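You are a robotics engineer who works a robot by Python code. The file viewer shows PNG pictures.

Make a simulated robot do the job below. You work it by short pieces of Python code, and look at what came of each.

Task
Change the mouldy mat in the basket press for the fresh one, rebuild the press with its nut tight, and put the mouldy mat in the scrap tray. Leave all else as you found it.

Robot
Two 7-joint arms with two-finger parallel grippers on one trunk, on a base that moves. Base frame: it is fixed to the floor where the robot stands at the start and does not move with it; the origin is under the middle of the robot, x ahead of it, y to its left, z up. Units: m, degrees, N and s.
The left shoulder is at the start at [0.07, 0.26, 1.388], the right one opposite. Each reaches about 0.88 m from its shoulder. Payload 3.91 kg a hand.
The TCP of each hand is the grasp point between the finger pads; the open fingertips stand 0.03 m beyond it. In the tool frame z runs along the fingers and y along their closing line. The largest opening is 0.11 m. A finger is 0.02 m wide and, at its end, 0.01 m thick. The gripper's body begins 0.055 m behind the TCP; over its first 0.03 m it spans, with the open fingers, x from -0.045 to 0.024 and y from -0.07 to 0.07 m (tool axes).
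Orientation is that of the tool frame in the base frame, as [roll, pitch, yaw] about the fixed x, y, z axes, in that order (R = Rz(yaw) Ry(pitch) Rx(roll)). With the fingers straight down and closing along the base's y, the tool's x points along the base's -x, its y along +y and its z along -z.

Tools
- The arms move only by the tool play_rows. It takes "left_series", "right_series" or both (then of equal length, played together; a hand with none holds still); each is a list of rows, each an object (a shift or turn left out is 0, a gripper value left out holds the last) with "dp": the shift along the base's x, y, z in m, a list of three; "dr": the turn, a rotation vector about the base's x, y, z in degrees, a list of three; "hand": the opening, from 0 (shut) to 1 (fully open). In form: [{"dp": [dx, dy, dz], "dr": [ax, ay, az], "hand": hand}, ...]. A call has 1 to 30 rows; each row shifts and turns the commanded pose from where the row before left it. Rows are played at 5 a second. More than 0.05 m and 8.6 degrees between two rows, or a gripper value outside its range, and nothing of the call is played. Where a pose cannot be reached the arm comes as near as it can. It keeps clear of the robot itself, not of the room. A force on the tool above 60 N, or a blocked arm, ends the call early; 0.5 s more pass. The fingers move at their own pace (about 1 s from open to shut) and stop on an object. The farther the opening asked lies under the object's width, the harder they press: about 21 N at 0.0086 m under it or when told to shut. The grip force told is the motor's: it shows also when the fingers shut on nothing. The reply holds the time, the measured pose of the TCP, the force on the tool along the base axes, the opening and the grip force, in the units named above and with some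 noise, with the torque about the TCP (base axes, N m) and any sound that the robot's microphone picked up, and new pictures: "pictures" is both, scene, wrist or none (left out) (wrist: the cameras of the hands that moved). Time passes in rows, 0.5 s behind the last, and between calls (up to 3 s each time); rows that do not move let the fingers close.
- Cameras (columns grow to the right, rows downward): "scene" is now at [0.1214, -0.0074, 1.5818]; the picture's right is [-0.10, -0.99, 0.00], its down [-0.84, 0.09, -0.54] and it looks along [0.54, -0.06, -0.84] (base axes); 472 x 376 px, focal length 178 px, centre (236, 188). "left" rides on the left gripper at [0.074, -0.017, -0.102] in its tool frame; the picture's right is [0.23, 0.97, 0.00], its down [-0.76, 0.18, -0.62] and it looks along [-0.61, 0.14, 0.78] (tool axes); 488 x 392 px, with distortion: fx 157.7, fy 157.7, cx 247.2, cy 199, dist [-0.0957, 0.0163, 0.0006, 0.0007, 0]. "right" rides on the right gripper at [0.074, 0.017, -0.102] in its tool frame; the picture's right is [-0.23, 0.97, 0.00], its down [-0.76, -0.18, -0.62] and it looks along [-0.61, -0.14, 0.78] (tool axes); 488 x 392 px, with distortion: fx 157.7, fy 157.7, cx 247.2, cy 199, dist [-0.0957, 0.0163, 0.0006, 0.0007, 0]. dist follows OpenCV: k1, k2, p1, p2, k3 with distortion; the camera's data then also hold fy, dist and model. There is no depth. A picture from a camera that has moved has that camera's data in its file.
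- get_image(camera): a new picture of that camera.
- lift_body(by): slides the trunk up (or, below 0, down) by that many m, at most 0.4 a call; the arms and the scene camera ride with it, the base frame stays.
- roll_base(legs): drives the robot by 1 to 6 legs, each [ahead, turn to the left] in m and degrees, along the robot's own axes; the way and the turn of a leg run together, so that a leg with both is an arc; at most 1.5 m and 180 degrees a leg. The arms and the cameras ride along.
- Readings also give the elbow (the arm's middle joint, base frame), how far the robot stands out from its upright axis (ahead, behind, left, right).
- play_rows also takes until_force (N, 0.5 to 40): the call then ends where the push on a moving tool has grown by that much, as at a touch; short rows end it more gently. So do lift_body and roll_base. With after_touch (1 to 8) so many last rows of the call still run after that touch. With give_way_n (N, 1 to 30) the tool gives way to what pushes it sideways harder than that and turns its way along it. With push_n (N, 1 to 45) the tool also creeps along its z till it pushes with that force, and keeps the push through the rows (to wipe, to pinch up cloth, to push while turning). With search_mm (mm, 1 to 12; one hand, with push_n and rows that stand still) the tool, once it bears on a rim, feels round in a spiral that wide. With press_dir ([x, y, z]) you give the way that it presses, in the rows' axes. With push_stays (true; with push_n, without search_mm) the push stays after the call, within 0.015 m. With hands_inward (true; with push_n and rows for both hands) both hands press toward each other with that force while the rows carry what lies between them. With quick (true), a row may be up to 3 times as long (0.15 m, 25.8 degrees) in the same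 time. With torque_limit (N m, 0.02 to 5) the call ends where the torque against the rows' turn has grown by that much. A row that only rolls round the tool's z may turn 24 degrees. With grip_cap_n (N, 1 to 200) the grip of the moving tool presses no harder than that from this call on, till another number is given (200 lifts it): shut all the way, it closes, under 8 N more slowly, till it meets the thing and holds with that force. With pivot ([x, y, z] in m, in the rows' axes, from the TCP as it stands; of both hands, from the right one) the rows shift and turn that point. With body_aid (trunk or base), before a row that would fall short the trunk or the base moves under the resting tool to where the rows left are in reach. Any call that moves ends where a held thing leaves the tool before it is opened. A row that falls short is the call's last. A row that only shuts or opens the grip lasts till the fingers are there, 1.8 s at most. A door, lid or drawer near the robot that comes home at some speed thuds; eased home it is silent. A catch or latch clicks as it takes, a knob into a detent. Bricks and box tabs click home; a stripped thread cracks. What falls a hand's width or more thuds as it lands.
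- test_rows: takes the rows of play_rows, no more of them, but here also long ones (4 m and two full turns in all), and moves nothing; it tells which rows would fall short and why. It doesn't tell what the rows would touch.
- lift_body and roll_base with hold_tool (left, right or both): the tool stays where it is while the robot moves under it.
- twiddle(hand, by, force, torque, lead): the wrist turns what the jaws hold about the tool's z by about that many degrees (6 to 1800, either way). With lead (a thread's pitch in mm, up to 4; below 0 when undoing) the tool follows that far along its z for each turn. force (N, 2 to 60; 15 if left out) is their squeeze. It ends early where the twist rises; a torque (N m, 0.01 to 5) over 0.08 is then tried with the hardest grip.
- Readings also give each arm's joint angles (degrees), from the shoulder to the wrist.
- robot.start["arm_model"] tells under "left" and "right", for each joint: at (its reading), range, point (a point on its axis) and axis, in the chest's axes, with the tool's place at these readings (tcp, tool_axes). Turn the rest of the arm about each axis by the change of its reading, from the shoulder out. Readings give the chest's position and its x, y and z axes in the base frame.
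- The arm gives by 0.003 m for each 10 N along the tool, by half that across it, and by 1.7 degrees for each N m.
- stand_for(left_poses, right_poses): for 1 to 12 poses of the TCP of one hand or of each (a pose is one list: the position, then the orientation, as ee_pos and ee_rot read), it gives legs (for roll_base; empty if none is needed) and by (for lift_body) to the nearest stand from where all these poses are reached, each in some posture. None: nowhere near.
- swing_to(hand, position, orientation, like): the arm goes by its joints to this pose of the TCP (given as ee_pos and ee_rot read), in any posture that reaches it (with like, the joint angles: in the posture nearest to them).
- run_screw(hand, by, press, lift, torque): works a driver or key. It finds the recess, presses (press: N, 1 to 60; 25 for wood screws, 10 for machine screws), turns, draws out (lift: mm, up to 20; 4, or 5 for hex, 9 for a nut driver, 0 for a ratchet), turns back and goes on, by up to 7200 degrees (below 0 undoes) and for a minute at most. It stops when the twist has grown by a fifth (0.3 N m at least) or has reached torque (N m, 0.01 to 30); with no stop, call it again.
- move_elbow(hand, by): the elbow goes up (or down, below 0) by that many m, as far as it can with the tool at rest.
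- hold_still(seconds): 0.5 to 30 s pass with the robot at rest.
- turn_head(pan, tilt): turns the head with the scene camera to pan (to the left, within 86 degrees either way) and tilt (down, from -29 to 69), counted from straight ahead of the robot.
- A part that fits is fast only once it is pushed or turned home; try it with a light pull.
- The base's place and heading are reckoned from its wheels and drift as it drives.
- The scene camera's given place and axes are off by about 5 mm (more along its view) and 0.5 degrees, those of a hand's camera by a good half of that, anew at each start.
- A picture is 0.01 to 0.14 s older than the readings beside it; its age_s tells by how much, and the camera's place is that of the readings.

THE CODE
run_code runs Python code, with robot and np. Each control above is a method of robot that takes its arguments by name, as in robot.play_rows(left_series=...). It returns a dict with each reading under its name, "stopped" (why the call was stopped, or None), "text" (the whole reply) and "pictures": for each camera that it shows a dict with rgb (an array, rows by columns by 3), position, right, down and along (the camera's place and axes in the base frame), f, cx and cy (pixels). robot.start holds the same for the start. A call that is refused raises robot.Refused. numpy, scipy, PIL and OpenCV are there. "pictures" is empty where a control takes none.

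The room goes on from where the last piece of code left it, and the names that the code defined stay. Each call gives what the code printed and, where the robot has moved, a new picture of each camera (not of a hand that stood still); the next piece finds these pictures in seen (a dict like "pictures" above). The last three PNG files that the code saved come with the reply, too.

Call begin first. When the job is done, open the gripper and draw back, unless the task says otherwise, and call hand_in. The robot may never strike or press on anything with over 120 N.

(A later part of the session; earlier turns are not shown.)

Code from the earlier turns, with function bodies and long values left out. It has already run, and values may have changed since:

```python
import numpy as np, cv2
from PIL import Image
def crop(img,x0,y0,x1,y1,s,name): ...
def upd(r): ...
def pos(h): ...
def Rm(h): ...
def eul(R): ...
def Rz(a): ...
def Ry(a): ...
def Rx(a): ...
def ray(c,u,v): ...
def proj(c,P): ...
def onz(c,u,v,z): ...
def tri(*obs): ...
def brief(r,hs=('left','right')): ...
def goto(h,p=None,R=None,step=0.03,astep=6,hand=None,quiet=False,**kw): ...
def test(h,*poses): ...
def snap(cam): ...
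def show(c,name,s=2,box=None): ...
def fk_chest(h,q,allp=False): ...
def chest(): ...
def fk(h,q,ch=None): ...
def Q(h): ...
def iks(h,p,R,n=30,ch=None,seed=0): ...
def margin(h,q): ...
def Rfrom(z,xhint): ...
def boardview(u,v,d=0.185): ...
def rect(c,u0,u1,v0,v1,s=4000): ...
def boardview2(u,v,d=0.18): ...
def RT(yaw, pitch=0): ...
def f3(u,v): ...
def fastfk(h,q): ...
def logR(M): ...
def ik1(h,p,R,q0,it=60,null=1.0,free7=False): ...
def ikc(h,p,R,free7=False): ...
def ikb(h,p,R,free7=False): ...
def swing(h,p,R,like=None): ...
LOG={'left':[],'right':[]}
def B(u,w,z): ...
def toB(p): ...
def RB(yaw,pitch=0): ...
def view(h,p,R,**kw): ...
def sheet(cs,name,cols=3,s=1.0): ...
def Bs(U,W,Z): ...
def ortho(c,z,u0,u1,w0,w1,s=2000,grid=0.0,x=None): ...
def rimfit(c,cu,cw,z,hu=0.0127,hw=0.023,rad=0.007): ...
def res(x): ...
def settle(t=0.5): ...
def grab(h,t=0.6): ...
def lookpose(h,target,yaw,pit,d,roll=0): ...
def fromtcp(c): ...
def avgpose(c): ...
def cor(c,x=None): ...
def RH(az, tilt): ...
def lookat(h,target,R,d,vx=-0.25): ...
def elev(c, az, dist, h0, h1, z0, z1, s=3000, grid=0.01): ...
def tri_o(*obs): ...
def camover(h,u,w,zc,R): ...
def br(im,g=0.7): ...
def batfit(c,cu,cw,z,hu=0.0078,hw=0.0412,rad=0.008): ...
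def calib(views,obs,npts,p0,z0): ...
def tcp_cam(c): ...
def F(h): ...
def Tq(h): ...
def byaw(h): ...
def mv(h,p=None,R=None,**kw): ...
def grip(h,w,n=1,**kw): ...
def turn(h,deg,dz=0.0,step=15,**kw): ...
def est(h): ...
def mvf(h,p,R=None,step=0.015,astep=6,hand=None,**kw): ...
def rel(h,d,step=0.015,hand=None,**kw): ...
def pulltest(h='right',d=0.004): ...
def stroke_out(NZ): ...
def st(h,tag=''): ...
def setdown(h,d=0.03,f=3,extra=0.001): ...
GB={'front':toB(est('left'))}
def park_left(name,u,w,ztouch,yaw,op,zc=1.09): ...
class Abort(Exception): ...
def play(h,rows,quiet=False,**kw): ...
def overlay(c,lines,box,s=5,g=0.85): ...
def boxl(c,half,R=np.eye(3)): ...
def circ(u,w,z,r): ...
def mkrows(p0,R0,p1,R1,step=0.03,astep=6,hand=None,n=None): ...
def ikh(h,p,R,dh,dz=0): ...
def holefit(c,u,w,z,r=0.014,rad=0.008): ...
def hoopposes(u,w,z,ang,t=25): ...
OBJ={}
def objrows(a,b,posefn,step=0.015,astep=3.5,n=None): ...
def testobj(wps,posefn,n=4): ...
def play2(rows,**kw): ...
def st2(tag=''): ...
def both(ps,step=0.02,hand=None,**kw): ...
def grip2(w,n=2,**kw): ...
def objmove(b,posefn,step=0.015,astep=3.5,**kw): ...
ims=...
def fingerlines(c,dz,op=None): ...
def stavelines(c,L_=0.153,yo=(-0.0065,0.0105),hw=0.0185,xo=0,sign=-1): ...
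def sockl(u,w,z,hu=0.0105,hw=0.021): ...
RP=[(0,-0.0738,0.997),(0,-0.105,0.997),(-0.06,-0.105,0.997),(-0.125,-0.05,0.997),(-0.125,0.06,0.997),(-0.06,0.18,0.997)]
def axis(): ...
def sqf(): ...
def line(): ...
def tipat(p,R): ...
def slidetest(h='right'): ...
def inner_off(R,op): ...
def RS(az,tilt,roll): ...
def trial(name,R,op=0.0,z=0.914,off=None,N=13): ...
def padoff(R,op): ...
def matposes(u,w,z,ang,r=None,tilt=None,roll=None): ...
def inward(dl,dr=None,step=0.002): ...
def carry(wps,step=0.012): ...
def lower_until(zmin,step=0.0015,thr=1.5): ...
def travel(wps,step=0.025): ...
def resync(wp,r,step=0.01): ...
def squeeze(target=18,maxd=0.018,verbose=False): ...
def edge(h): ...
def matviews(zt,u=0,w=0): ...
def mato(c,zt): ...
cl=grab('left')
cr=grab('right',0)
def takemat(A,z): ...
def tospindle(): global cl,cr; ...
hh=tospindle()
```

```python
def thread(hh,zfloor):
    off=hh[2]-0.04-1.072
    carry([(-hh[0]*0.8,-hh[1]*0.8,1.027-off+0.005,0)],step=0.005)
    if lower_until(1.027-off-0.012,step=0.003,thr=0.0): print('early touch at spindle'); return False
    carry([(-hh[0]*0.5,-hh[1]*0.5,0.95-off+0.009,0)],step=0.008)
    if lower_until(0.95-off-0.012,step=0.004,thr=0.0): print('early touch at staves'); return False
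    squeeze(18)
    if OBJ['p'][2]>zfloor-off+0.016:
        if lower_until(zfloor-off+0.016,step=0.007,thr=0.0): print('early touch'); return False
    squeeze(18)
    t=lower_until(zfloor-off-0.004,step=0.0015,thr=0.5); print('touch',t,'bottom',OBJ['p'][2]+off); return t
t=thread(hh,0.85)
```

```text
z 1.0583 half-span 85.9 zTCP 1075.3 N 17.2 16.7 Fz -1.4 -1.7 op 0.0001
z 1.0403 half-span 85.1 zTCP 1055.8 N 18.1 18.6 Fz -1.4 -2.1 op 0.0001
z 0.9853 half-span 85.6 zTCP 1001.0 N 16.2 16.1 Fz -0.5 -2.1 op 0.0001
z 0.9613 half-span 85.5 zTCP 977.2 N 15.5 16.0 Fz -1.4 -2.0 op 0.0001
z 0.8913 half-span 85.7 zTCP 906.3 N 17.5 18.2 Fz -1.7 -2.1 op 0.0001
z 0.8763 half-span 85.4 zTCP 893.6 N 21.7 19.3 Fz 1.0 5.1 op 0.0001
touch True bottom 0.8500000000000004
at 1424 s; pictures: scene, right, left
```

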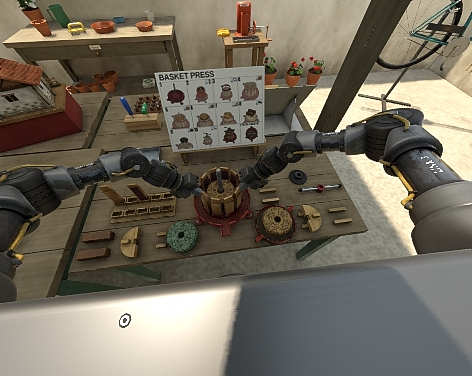

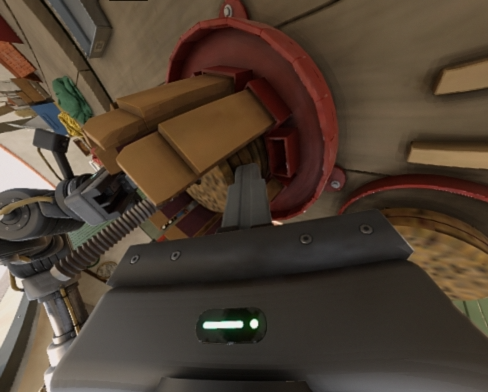

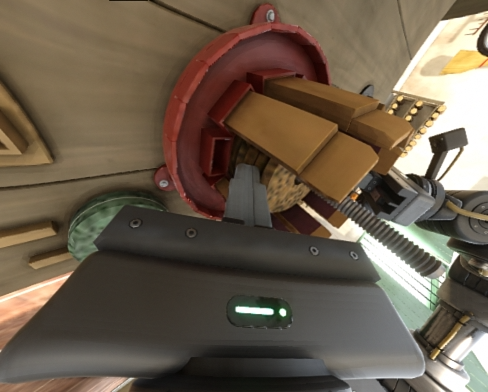

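```python
def letgo():
    inward(-0.011,step=0.003); inward(-0.006,step=0.003); line()
    u,w,z,a=OBJ['p']
    resync((0,0,z+0.03,0),0.078,0.008)
    resync((0,0,1.0,0),0.085,0.02); line()
letgo()
cl=grab('left'); cr=grab('right',0)
Image.fromarray(np.hstack([mato(cl,0.89),mato(cr,0.89)])).save('o2.png')
travel([(0,0,1.064,0),(-0.09,-0.10,1.064,12),(-0.127,-0.218,1.0,25),(-0.127,-0.218,0.87,28)])
cl=grab('left'); cr=grab('right',0)
matviews(0.8195,-0.127,-0.218)
```

```text
z 0.8763 half-span 93.7 zTCP 893.5 N -0.9 -0.3 Fz 0.1 -0.3 op 0.0001
z 1.0000 half-span 110.4 zTCP 1015.9 N 0.1 -0.2 Fz 0.5 -0.4 op 0.0001
(array([-0.1278, -0.2192]), np.float64(40.0))
(array([-0.1314, -0.2166]), np.float64(37.6))
at 1438 s; pictures: scene, right, left, o2.png, o1.png
```

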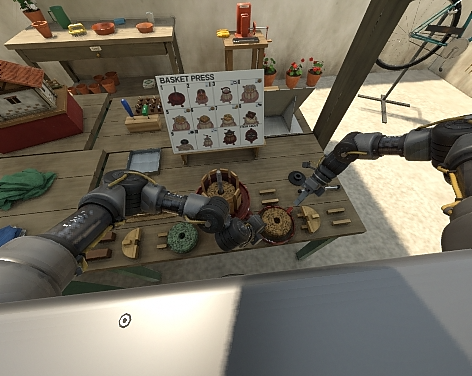

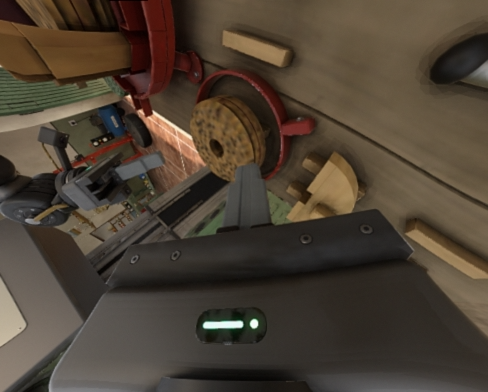

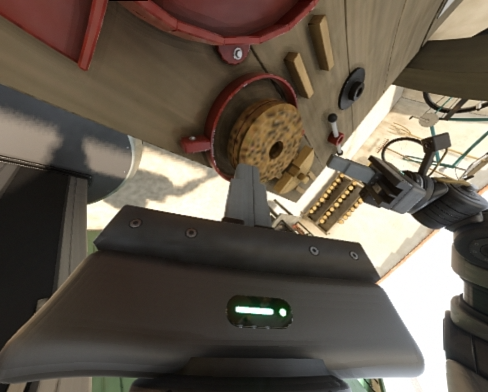

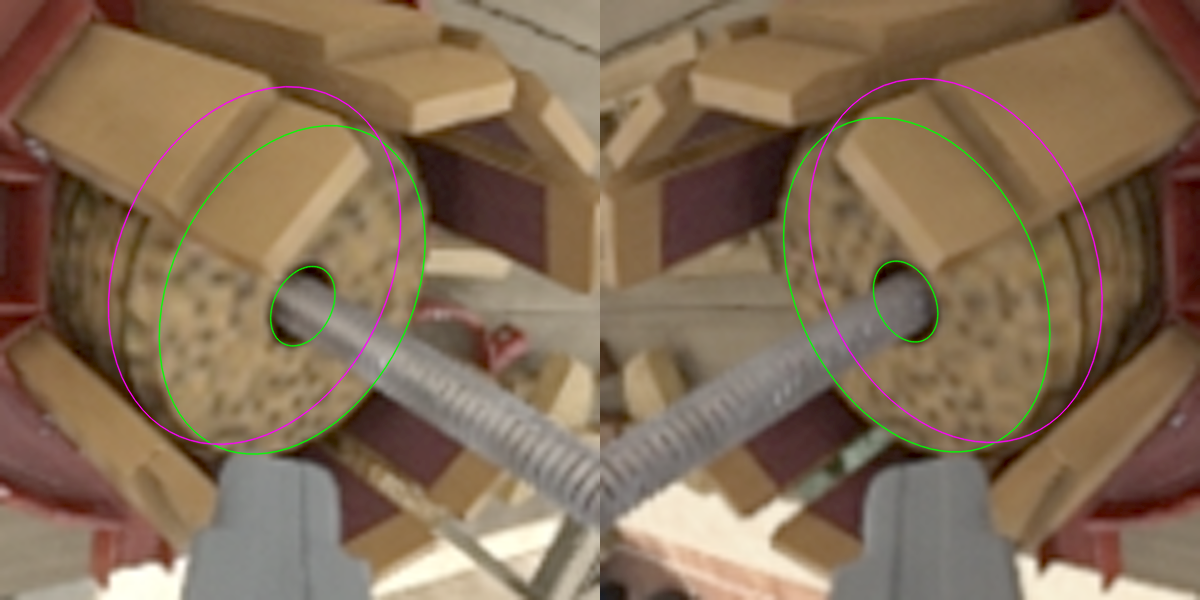

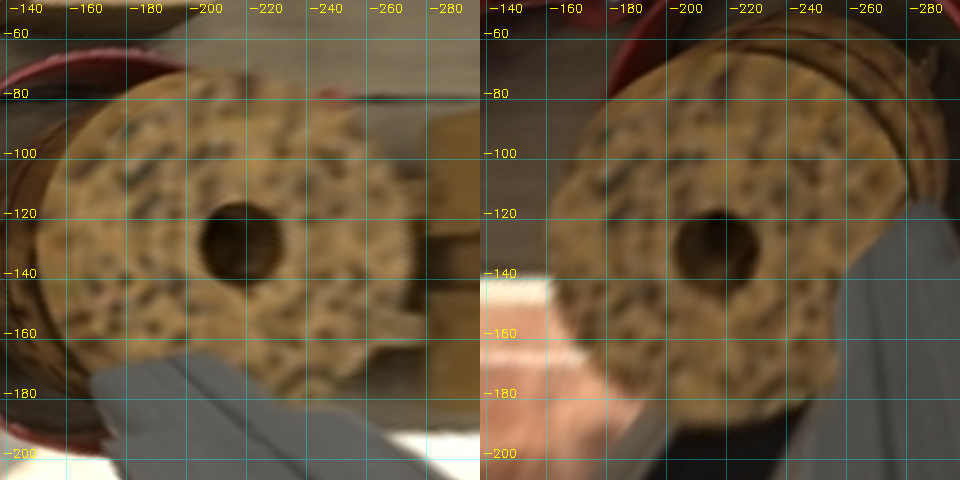

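```python
takemat((-0.129,-0.2177),0.8055)
fz=F('left')[2]+F('right')[2]; print(fz)
if fz<-2: hh=tospindle()
```

```text
z 0.8055 half-span 90.1 zTCP 823.2 N 0.1 -0.6 Fz -0.6 0.3 op 0.0001
z 0.8055 half-span 82.6 zTCP 823.1 N 18.5 19.4 Fz 2.2 1.6 op 0.0001
z 0.8175 half-span 82.7 zTCP 833.6 N 19.7 19.2 Fz -1.9 -1.3 op 0.0001
-3.2
z 0.9000 half-span 82.9 zTCP 916.8 N 20.2 20.2 Fz -1.8 -2.1 op 0.0001
z 1.0000 half-span 82.7 zTCP 1016.9 N 21.1 21.6 Fz -3.4 -1.7 op 0.0001
z 1.0720 half-span 83.4 zTCP 1087.8 N 20.5 20.7 Fz -3.0 -1.0 op 0.0001
z 1.0720 half-span 82.7 zTCP 1087.2 N 19.5 19.9 Fz -2.0 -2.2 op 0.0001
hole top [0.0001 0.0008 1.0851]
(array([0.0008, 0.0014]), np.float64(39.9))
(array([-0.0006,  0.0012]), np.float64(37.0))
at 1462 s; pictures: scene, right, left, o1.png
```

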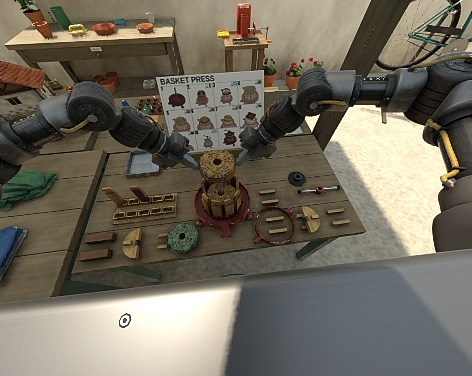

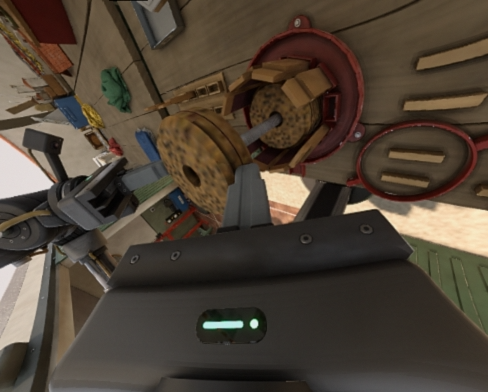

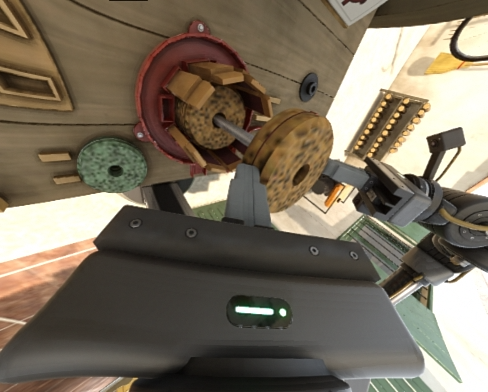

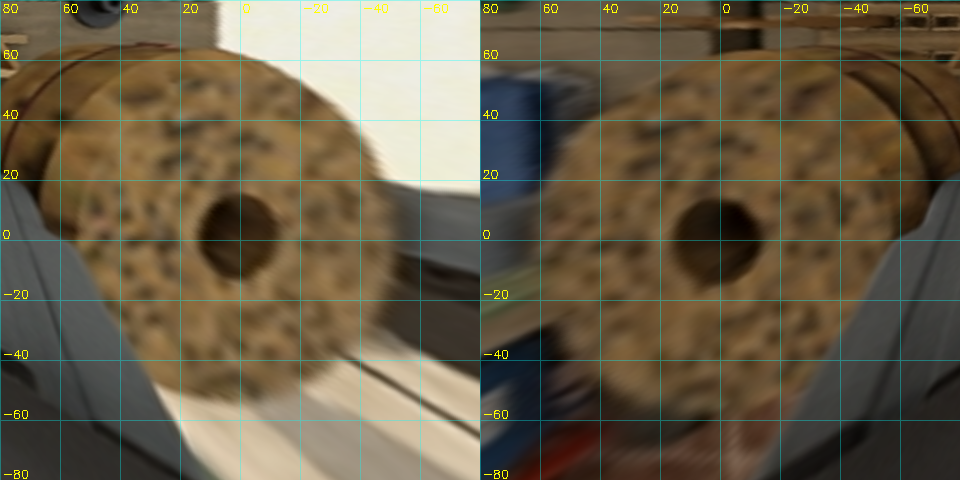

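```python
t=thread(hh,0.89)
if t:
    letgo()
    cl=grab('left'); cr=grab('right',0)
    Image.fromarray(np.hstack([mato(cl,0.93),mato(cr,0.93)])).save('o2.png')
```

```text
z 1.0589 half-span 83.5 zTCP 1074.3 N 19.7 19.6 Fz -2.2 -1.9 op 0.0001
z 1.0409 half-span 82.8 zTCP 1057.5 N 19.6 18.5 Fz -1.5 -2.2 op 0.0001
z 0.9859 half-span 83.6 zTCP 1001.4 N 17.9 17.0 Fz -0.9 -3.1 op 0.0001
z 0.9619 half-span 82.9 zTCP 977.5 N 19.2 19.0 Fz -1.4 -2.2 op 0.0001
z 0.9269 half-span 82.8 zTCP 942.0 N 17.2 16.2 Fz -1.7 -2.4 op 0.0001
z 0.9164 half-span 83.7 zTCP 933.9 N 18.2 16.6 Fz -0.5 3.4 op 0.0001
touch True bottom 0.8895000000000003
z 0.9164 half-span 93.3 zTCP 933.8 N 0.6 0.2 Fz -1.1 -0.4 op 0.0001
z 1.0000 half-span 111.4 zTCP 1018.7 N -0.2 0.7 Fz 0.0 -0.3 op 0.0001
at 1486 s; pictures: scene, right, left, o2.png
```

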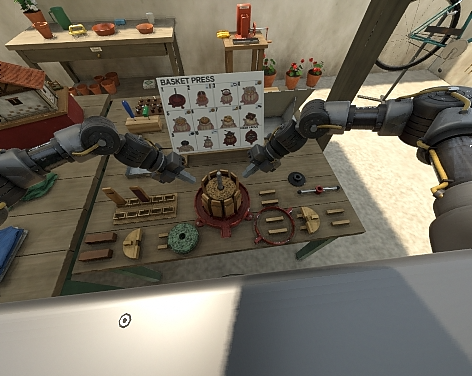

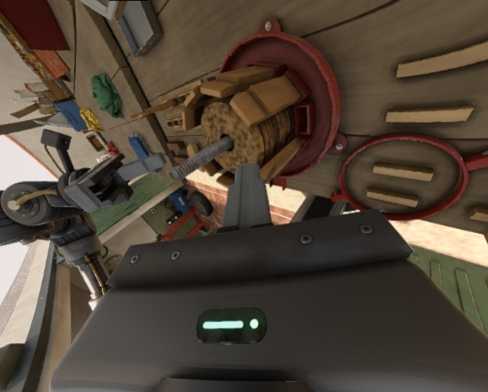

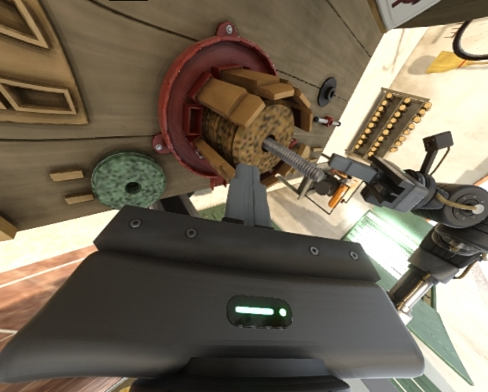

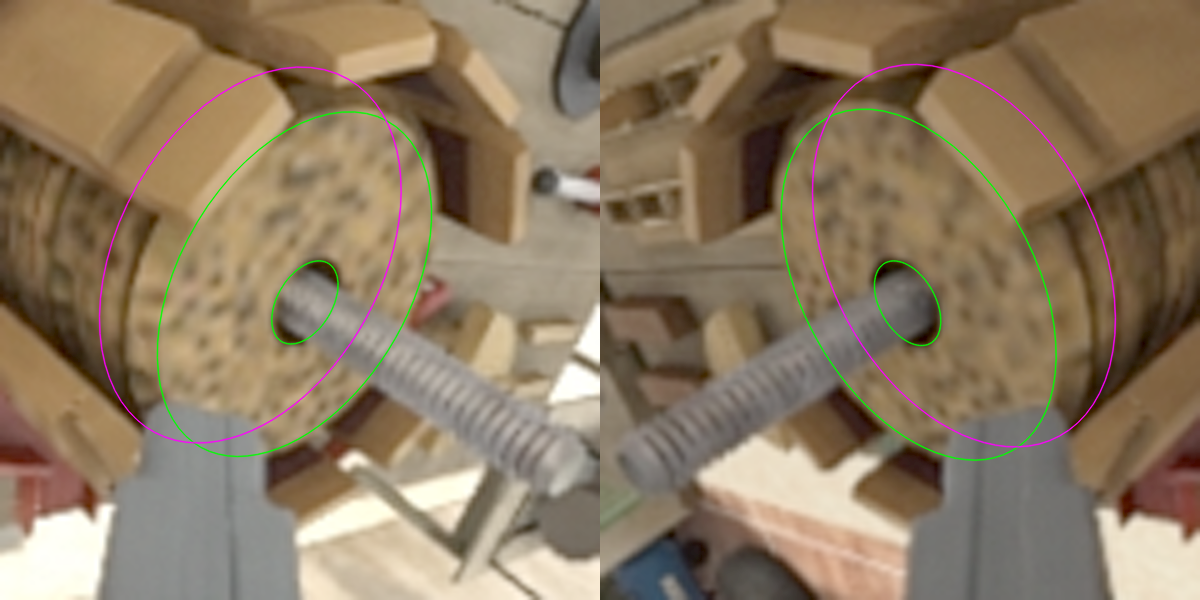

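```python
print([(np.round(toB(p),4) if len(p)==3 else p) for p in RP] if not isinstance(RP[0],tuple) or len(RP[0])==3 else RP)
print(GB)
```

```text
[array([-0.6309,  0.0459,  0.997 ]), array([-0.6379,  0.0155,  0.997 ]), array([-0.6963,  0.029 ,  0.997 ]), array([-0.7473,  0.0972,  0.997 ]), array([-0.7226,  0.2044,  0.997 ]), array([-0.6322,  0.3067,  0.997 ])]
{'front': array([-0.0292,  0.0219,  1.0009]), 'halfL': array([0.0002, 0.0357, 0.9833]), 'halfR': array([-0.0002, -0.034 ,  0.9828]), 'hoop': array([ 0.0007, -0.0999,  0.9428]), 'staveL': (array([-0.0001,  0.0729,  0.9608]), array([[ 0.9736,  0.2283, -0.0008],
       [ 0.2284, -0.9736,  0.0034],
       [ 0.    , -0.0035, -1.    ]])), 'staveR': (array([-0.001 , -0.0727,  0.9604]), array([[ 0.9755,  0.2199, -0.0043],
       [ 0.2198, -0.9755, -0.0046],
       [-0.0052,  0.0035, -1.    ]]))}
at 1486 s; pictures: none, as the robot has not moved
```

```python
print(RP)
travel([(0,0,1.06,0)])
# right hand: stand off, keeps looking at the press
mv('right',B(0.0,-0.27,1.08),RS(90,38,-90),step=0.03)
ll=[(B(0,0.25,1.08),RS(-90,38,45)),(B(0.02,0.30,1.08),RS(-90,38,0)),(B(0.0706,0.36,1.03),RB(-90))]
test('left',*ll)
for q in ll: mv('left',*q,step=0.03)
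grip('left',0.0245,2)
mv('left',B(0.0706,0.36,0.965),RB(-90),step=0.02)
c=grab('left'); st('left')
Image.fromarray(ortho(c,0.908,0.02,0.13,0.30,0.52,4000,0.01)).save('o1.png')
show(c,'o2.png',4,(140,60,380,260))
```

```text
[(0, -0.0738, 0.997), (0, -0.105, 0.997), (-0.06, -0.105, 0.997), (-0.125, -0.05, 0.997), (-0.125, 0.06, 0.997), (-0.06, 0.18, 0.997)]
every row is in reach
 l p [ 70.9 360.4 963.1] yaw -90.2 F [-1.1 -0.   1.3] T [0.02 0.01 0.03] op 0.0249 gf 0.0
at 1500 s; pictures: scene, right, left, o1.png, o2.png
```

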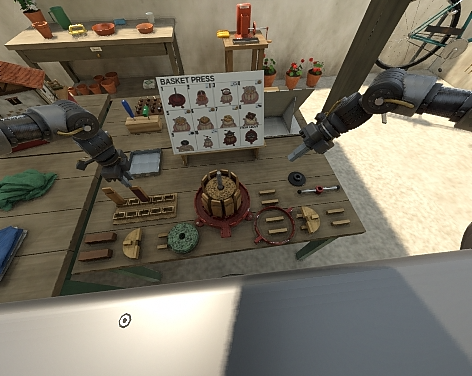

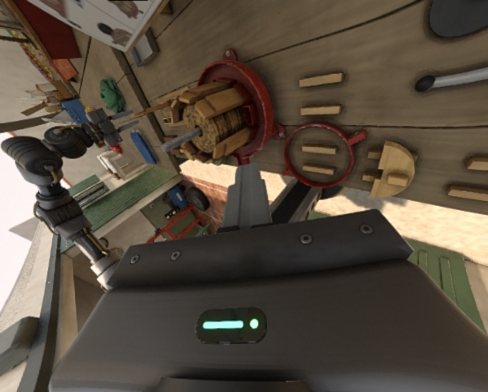

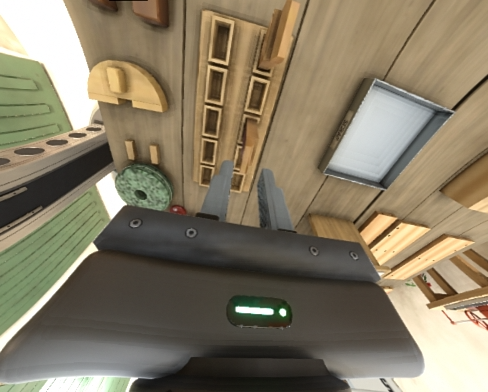

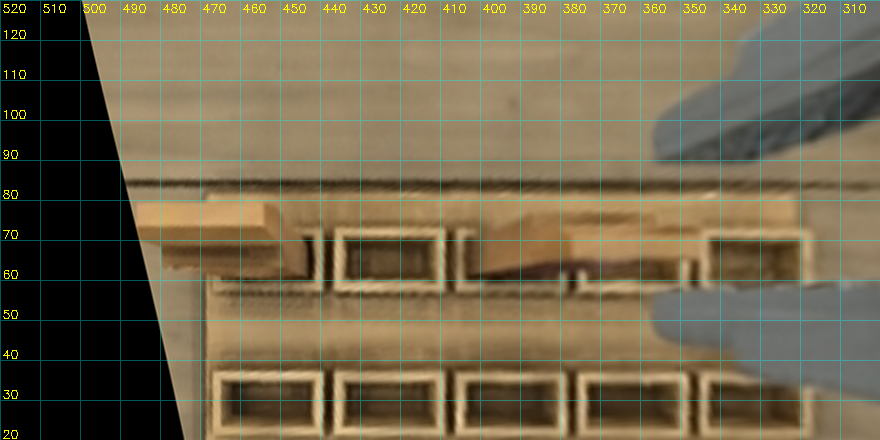

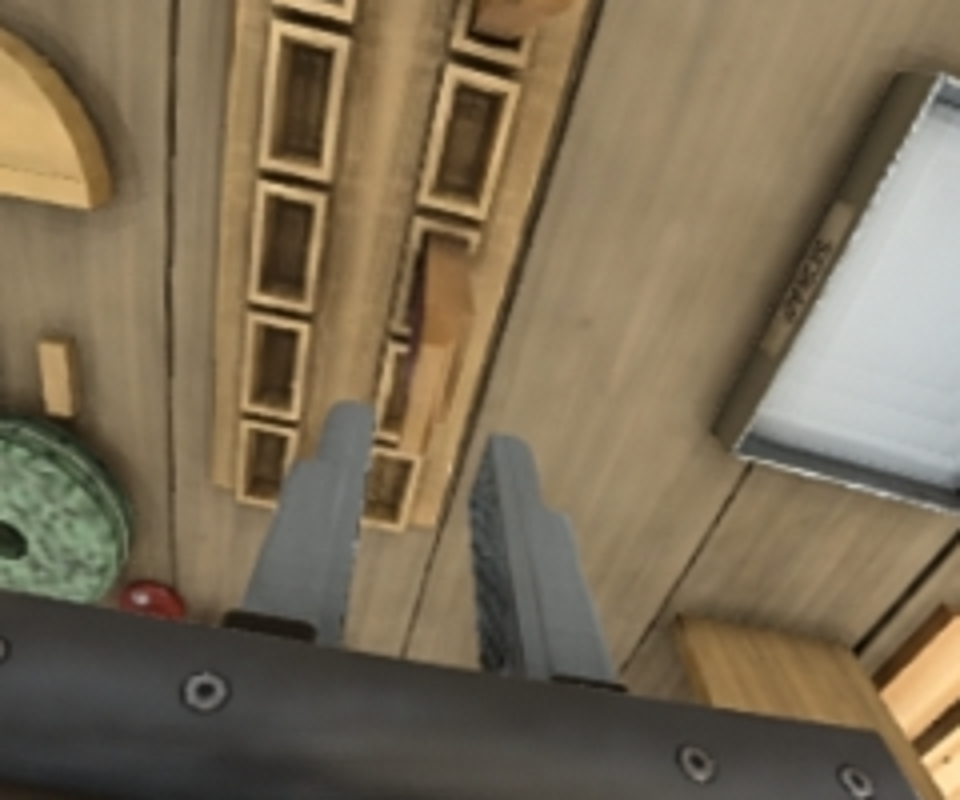

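```python
mvf('left',B(0.0706,0.361,0.945),RB(-90),step=0.008); settle(0.6); st('left')
r=rel('left',[0,0,0.9185-0.945],step=0.004,until_force=5); st('left')
if not r['stopped']:
    grip('left',0,3); st('left')
    c=grab('left')
    rel('left',[0,0,0.012],step=0.004); st('left')
    rel('left',[0,0,0.035],step=0.008); st('left')
    c=grab('left')
    Image.fromarray(overlay(c,stavelines(c,sign=1),(200,70,300,210),6)).save('o1.png')
```

```text
l p [ 70.2 362.1 947.6] yaw -89.7 F [-0.1  0.2  0.5] T [-0.   -0.02  0.01] op 0.0249 gf 0.2  
 l p [ 70.5 362.7 917.4] yaw -89.7 F [-0.4  0.2 -0.1] T [-0.02  0.01  0.  ] op 0.0249 gf 0.0  
 l p [ 70.4 363.1 919.1] yaw -89.7 F [-0.3  1.8  0. ] T [0.04 0.   0.  ] op 0.0078 gf 21.3  
 l p [ 71.2 362.5 930.4] yaw -89.7 F [-0.3  0.4 -1.2] T [-0.02  0.   -0.01] op 0.0078 gf 21.0  
 l p [ 69.1 360.4 966.1] yaw -89.7 F [-0.2 -0.1  0. ] T [ 0.02 -0.01  0.  ] op 0.0078 gf 21.5
at 1508 s; pictures: scene, left, o1.png
```

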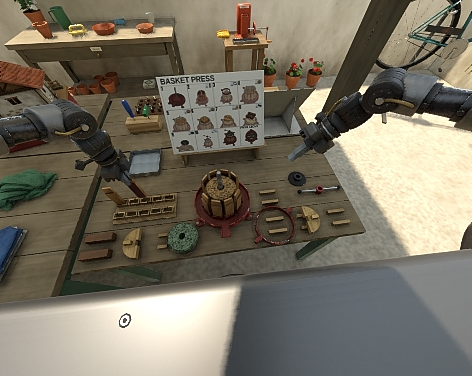

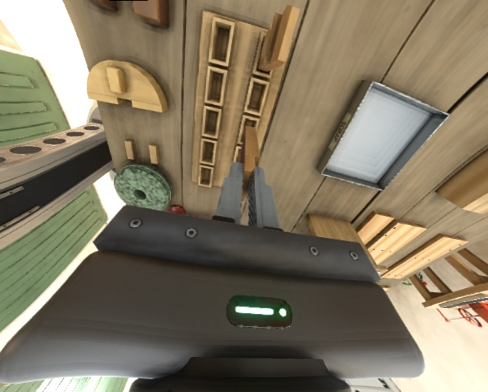

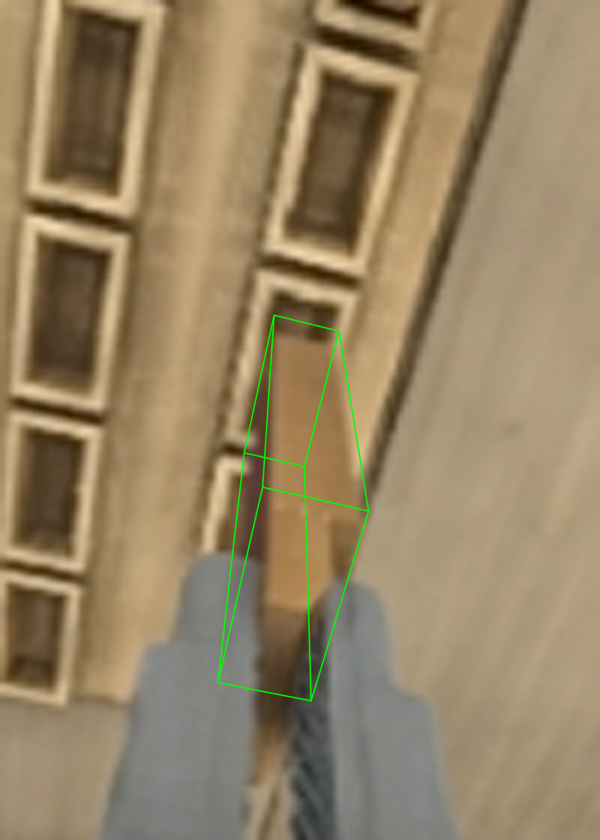

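```python
idx=[i for i,c in enumerate(LOG['left']) if 0.006<c['op']<0.010]
for i in idx: print(i,toB(LOG['left'][i]['tcp']).round(4),LOG['left'][i]['op'])
ims=[overlay(LOG['left'][i],stavelines(LOG['left'][i],sign=1),(225,105,280,185),6) for i in idx]
sheet(ims,'o1.png',cols=5)
```

```text
Traceback (most recent call last):
  File "code139", line 1, in <module>
    idx=[i for i,c in enumerate(LOG['left']) if 0.006<c['op']<0.010]
                                                      ~^^^^^^
KeyError: 'op'
at 1508 s; pictures: none, as the robot has not moved
```

```python
idx=[i for i,c in enumerate(LOG['left']) if 0.006<c.get('op',1)<0.010]
for i in idx: print(i,toB(LOG['left'][i]['tcp']).round(4),LOG['left'][i]['op'])
ims=[overlay(LOG['left'][i],stavelines(LOG['left'][i],sign=1),(225,105,280,185),6) for i in idx]
sheet(ims,'o1.png',cols=5)
```

```text
83 [-0.0004  0.0737  0.9614] 0.0082
84 [-0.0014  0.0763  0.9969] 0.0082
85 [0.0309 0.2507 0.9747] 0.0082
86 [0.0712 0.4673 0.9667] 0.0082
87 [0.0747 0.4693 0.9425] 0.0082
88 [0.0738 0.4703 0.9178] 0.0082
91 [-0.0016 -0.0731  0.9603] 0.0084
92 [ 0.0007 -0.0729  0.9975] 0.0084
93 [0.0688 0.36   0.9431] 0.0084
126 [0.0704 0.363  0.9191] 0.0078
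127 [0.0691 0.3603 0.966 ] 0.0078
at 1508 s; pictures: o1.png
```

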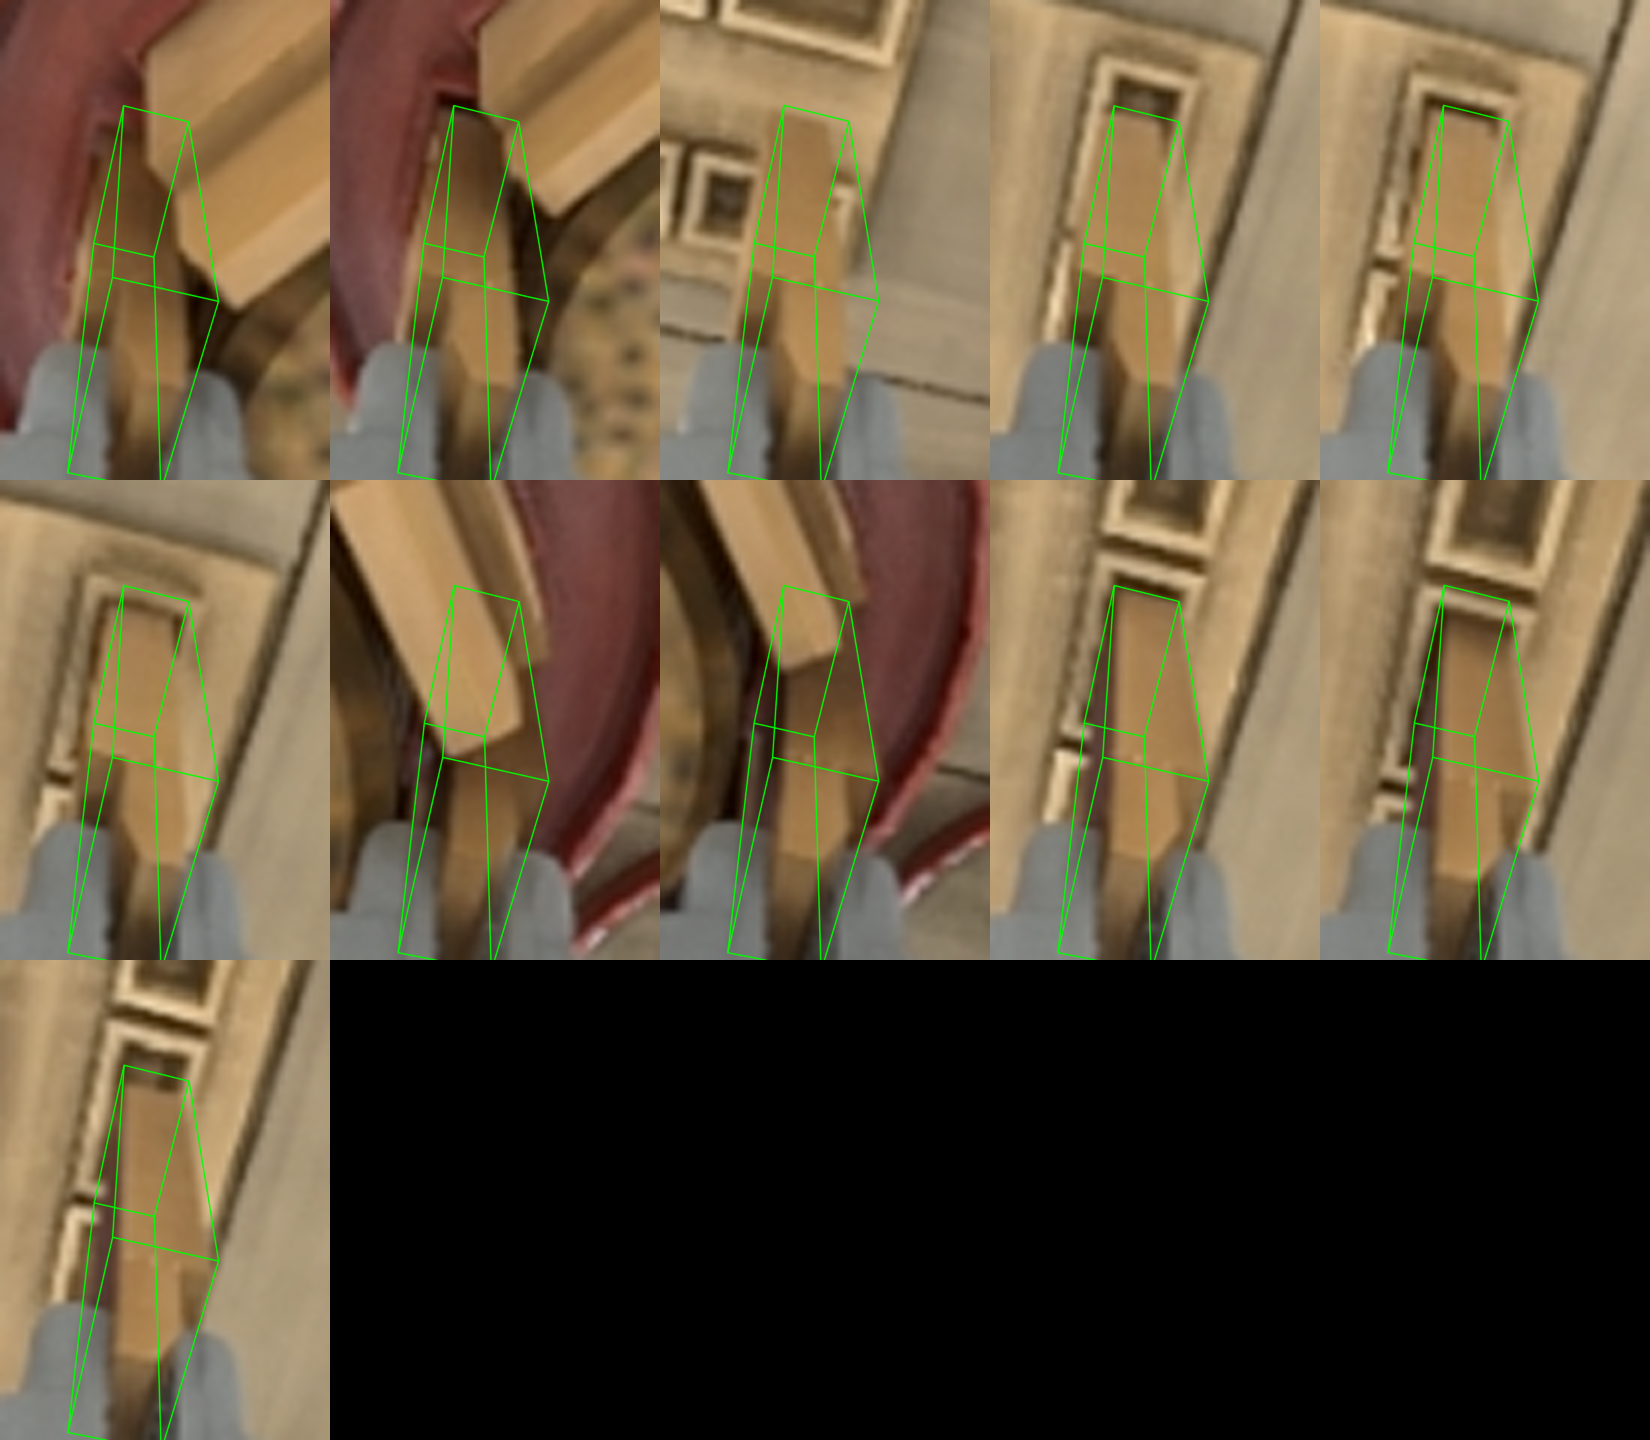

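```python
path=[(B(0.0706,0.361,0.997),RB(-90)),(B(0.0,0.26,0.997),RB(-135))]+[(B(*p),RB(-180)) for p in RP[::-1][:-1]]
test('left',*path,(B(0.002,-0.0738,0.997),RB(-180)),(B(0.002,-0.0738,0.96),RB(-180)))
for q in path: mv('left',*q,step=0.02)
mvf('left',B(0.002,-0.105,0.997),RB(-180))
c=grab('left'); st('left')
def sock2(w): return [([B(a*0.021,w+b*0.0105,0.835) for a,b in ((1,1),(1,-1),(-1,-1),(-1,1),(1,1))],(0,255,255))]
Image.fromarray(overlay(c,stavelines(c,sign=1,xo=-0.003)+sock2(-0.0755),(190,80,300,190),8,0.6)).save('o1.png')
```

```text
every row is in reach
 l p [   0.8 -103.1  996.5] yaw -179.8 F [-0.2 -0.4 -1.1] T [ 0.   -0.03  0.01] op 0.0078 gf 21.4
at 1523 s; pictures: scene, left, o1.png
```

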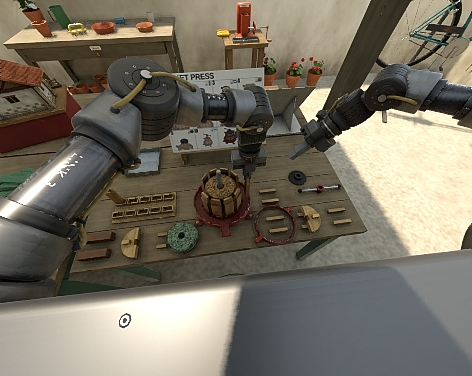

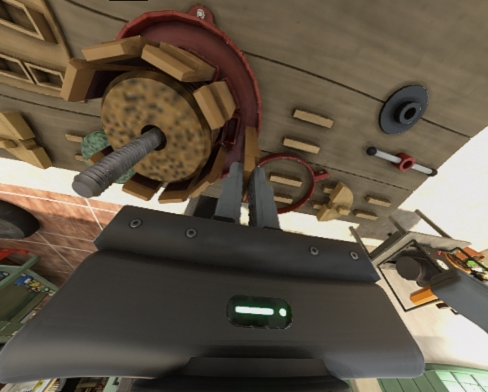

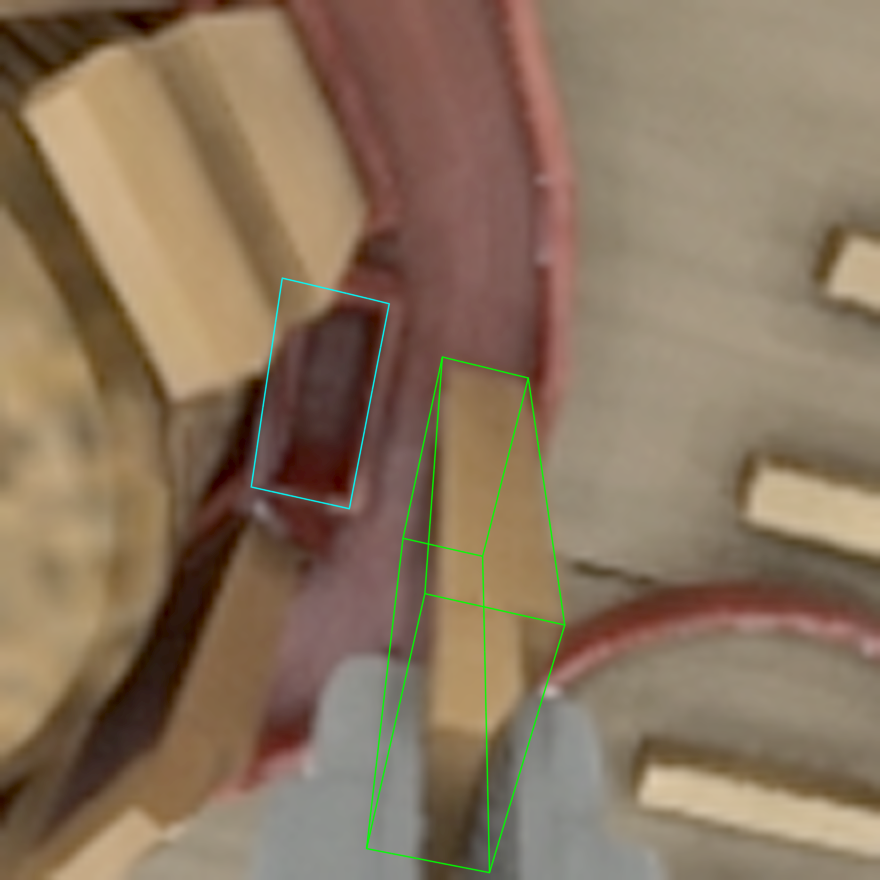

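```python
settle(0.5)
r=mvf('left',B(0.002,-0.0745,0.997),RB(-180),step=0.005,until_force=4); st('left')
c=grab('left'); st('left')
print(toB(est('left')))
Image.fromarray(np.hstack([overlay(c,stavelines(c,sign=1,xo=-0.003)+sock2(-0.0765),(215,95,285,185),9,0.6),overlay(c,[],(215,95,285,185),9,0.6)])).save('o1.png')
cr=grab('right',0); show(cr,'o2.png',8,(190,70,290,160))
```

```text
l p [  3.1 -74.8 997.4] yaw 179.6 F [ 0.5  0.3 -0.9] T [0.02 0.01 0.01] op 0.0078 gf 21.0  
 l p [  3.2 -74.7 997.4] yaw 179.6 F [-0.6  0.8  0. ] T [ 0.01 -0.01  0.  ] op 0.0078 gf 21.1  
[ 0.0025 -0.0758  0.9972]
at 1526 s; pictures: scene, left, o1.png, o2.png
```

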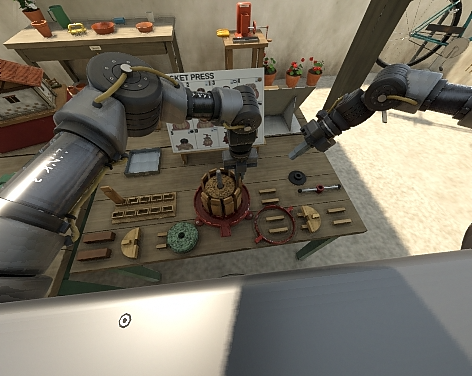

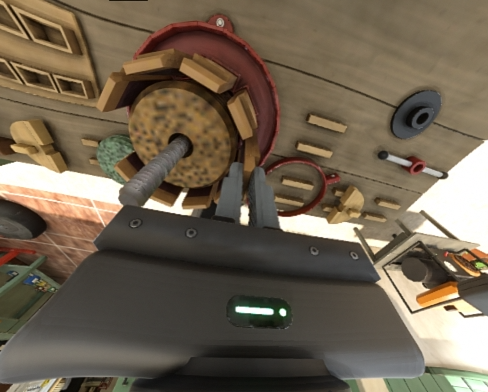

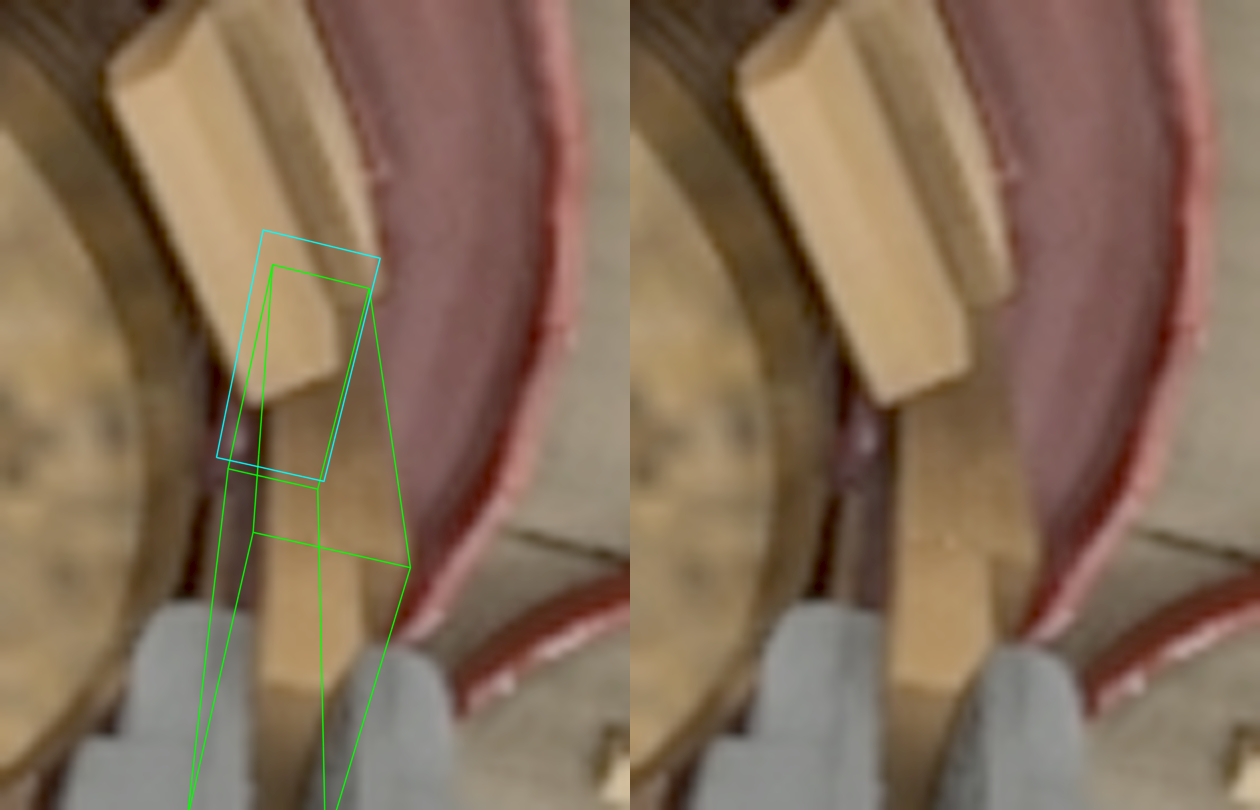

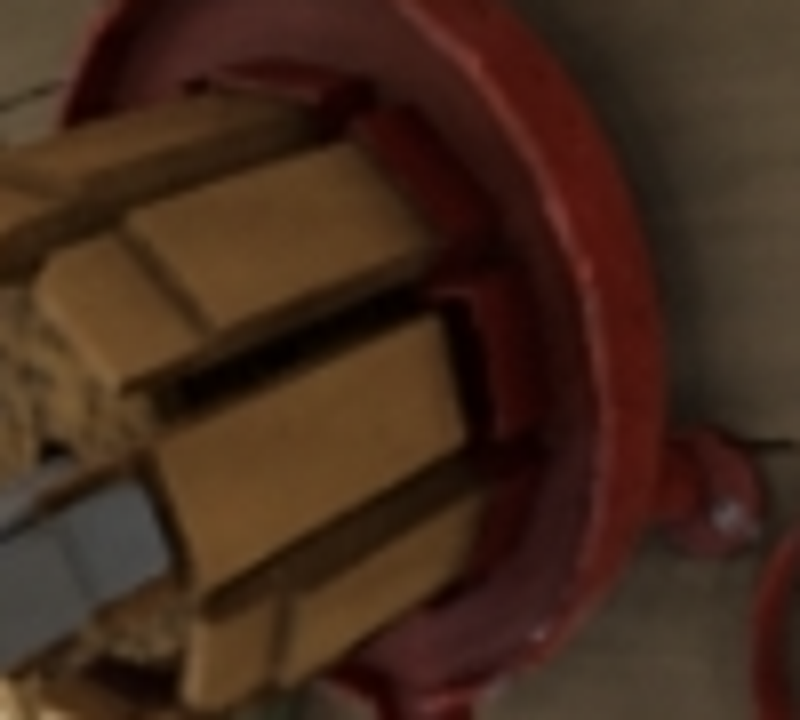

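```python
settle(0.5)
r=rel('left',[0,0.0005,-0.018],step=0.002,until_force=3.5); st('left')
if not r['stopped']:
    r=rel('left',[0,0,-0.022],step=0.003,until_force=3.5); st('left')
cr=grab('right',0); show(cr,'o2.png',8,(190,70,290,160))
```

```text
l p [  2.9 -75.  978.3] yaw 179.8 F [ 0.  -0.7 -0.9] T [-0.01  0.02 -0.03] op 0.0078 gf 21.4  
 l p [  3.3 -76.  962. ] yaw 179.7 F [-1.1  0.6  0.3] T [0.02 0.04 0.  ] op 0.0078 gf 21.2 TOUCH
at 1531 s; pictures: scene, left, o2.png
```

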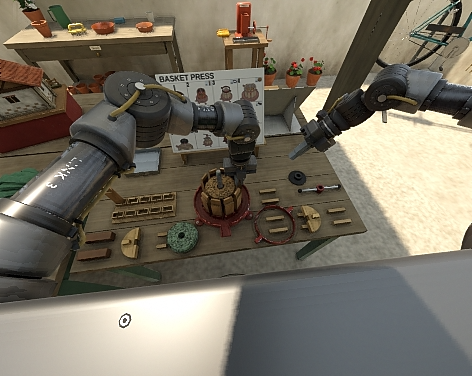

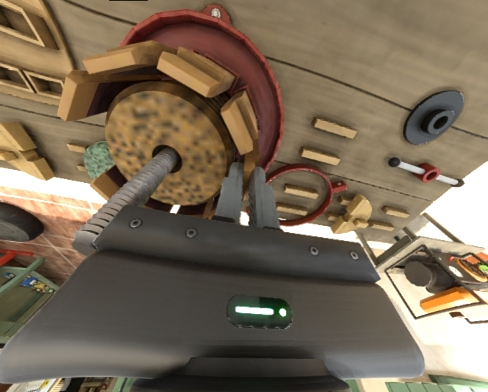

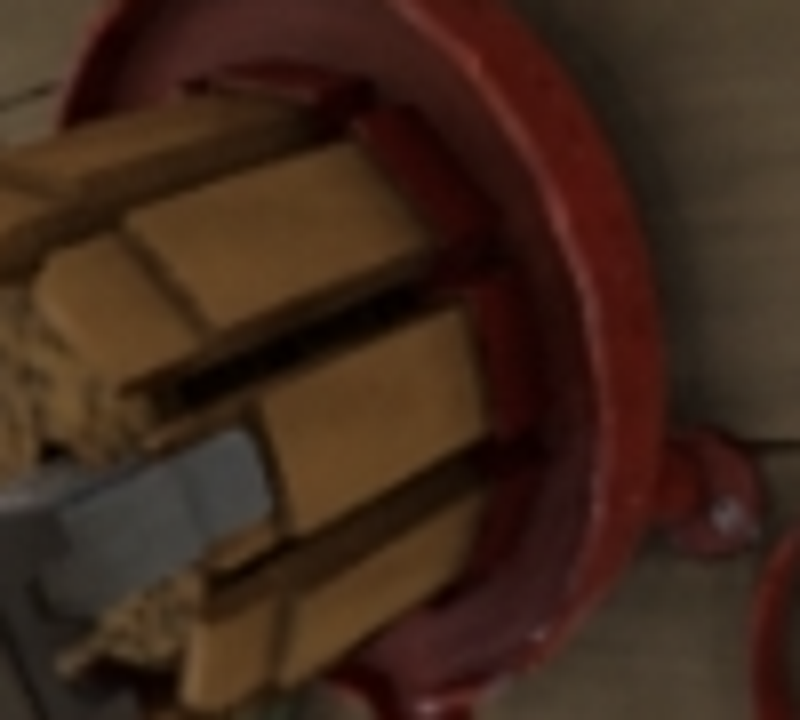

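```python
rel('left',[-0.0005,0.002,0],step=0.002); st('left')
grip('left',0.022,3); st('left')
rel('left',[0,0,0.03],step=0.006); st('left')
c=grab('left')
rel('left',[0,0,0.075],step=0.02); st('left')
c2=grab('left')
Image.fromarray(ortho(c2,0.95,-0.11,0.11,-0.11,0.11,3500,0.02)).save('o1.png')
```

```text
l p [  2.4 -73.4 962.7] yaw 179.9 F [ 0.7 -1.6 -1.3] T [-0.28 -0.08  0.02] op 0.0078 gf 21.1  
 l p [  2.5 -73.4 962.2] yaw 179.9 F [0.7 0.7 1. ] T [0.03 0.02 0.03] op 0.022 gf 0.2  
 l p [  1.8 -71.7 993. ] yaw 179.9 F [-0.4  0.7 -0.1] T [-0.01  0.01  0.02] op 0.022 gf 0.0  
 l p [   2.3  -72.4 1065.5] yaw 179.9 F [-0.4 -1.1 -0.1] T [-0.02  0.01  0.01] op 0.022 gf 0.2
at 1538 s; pictures: scene, left, o1.png
```

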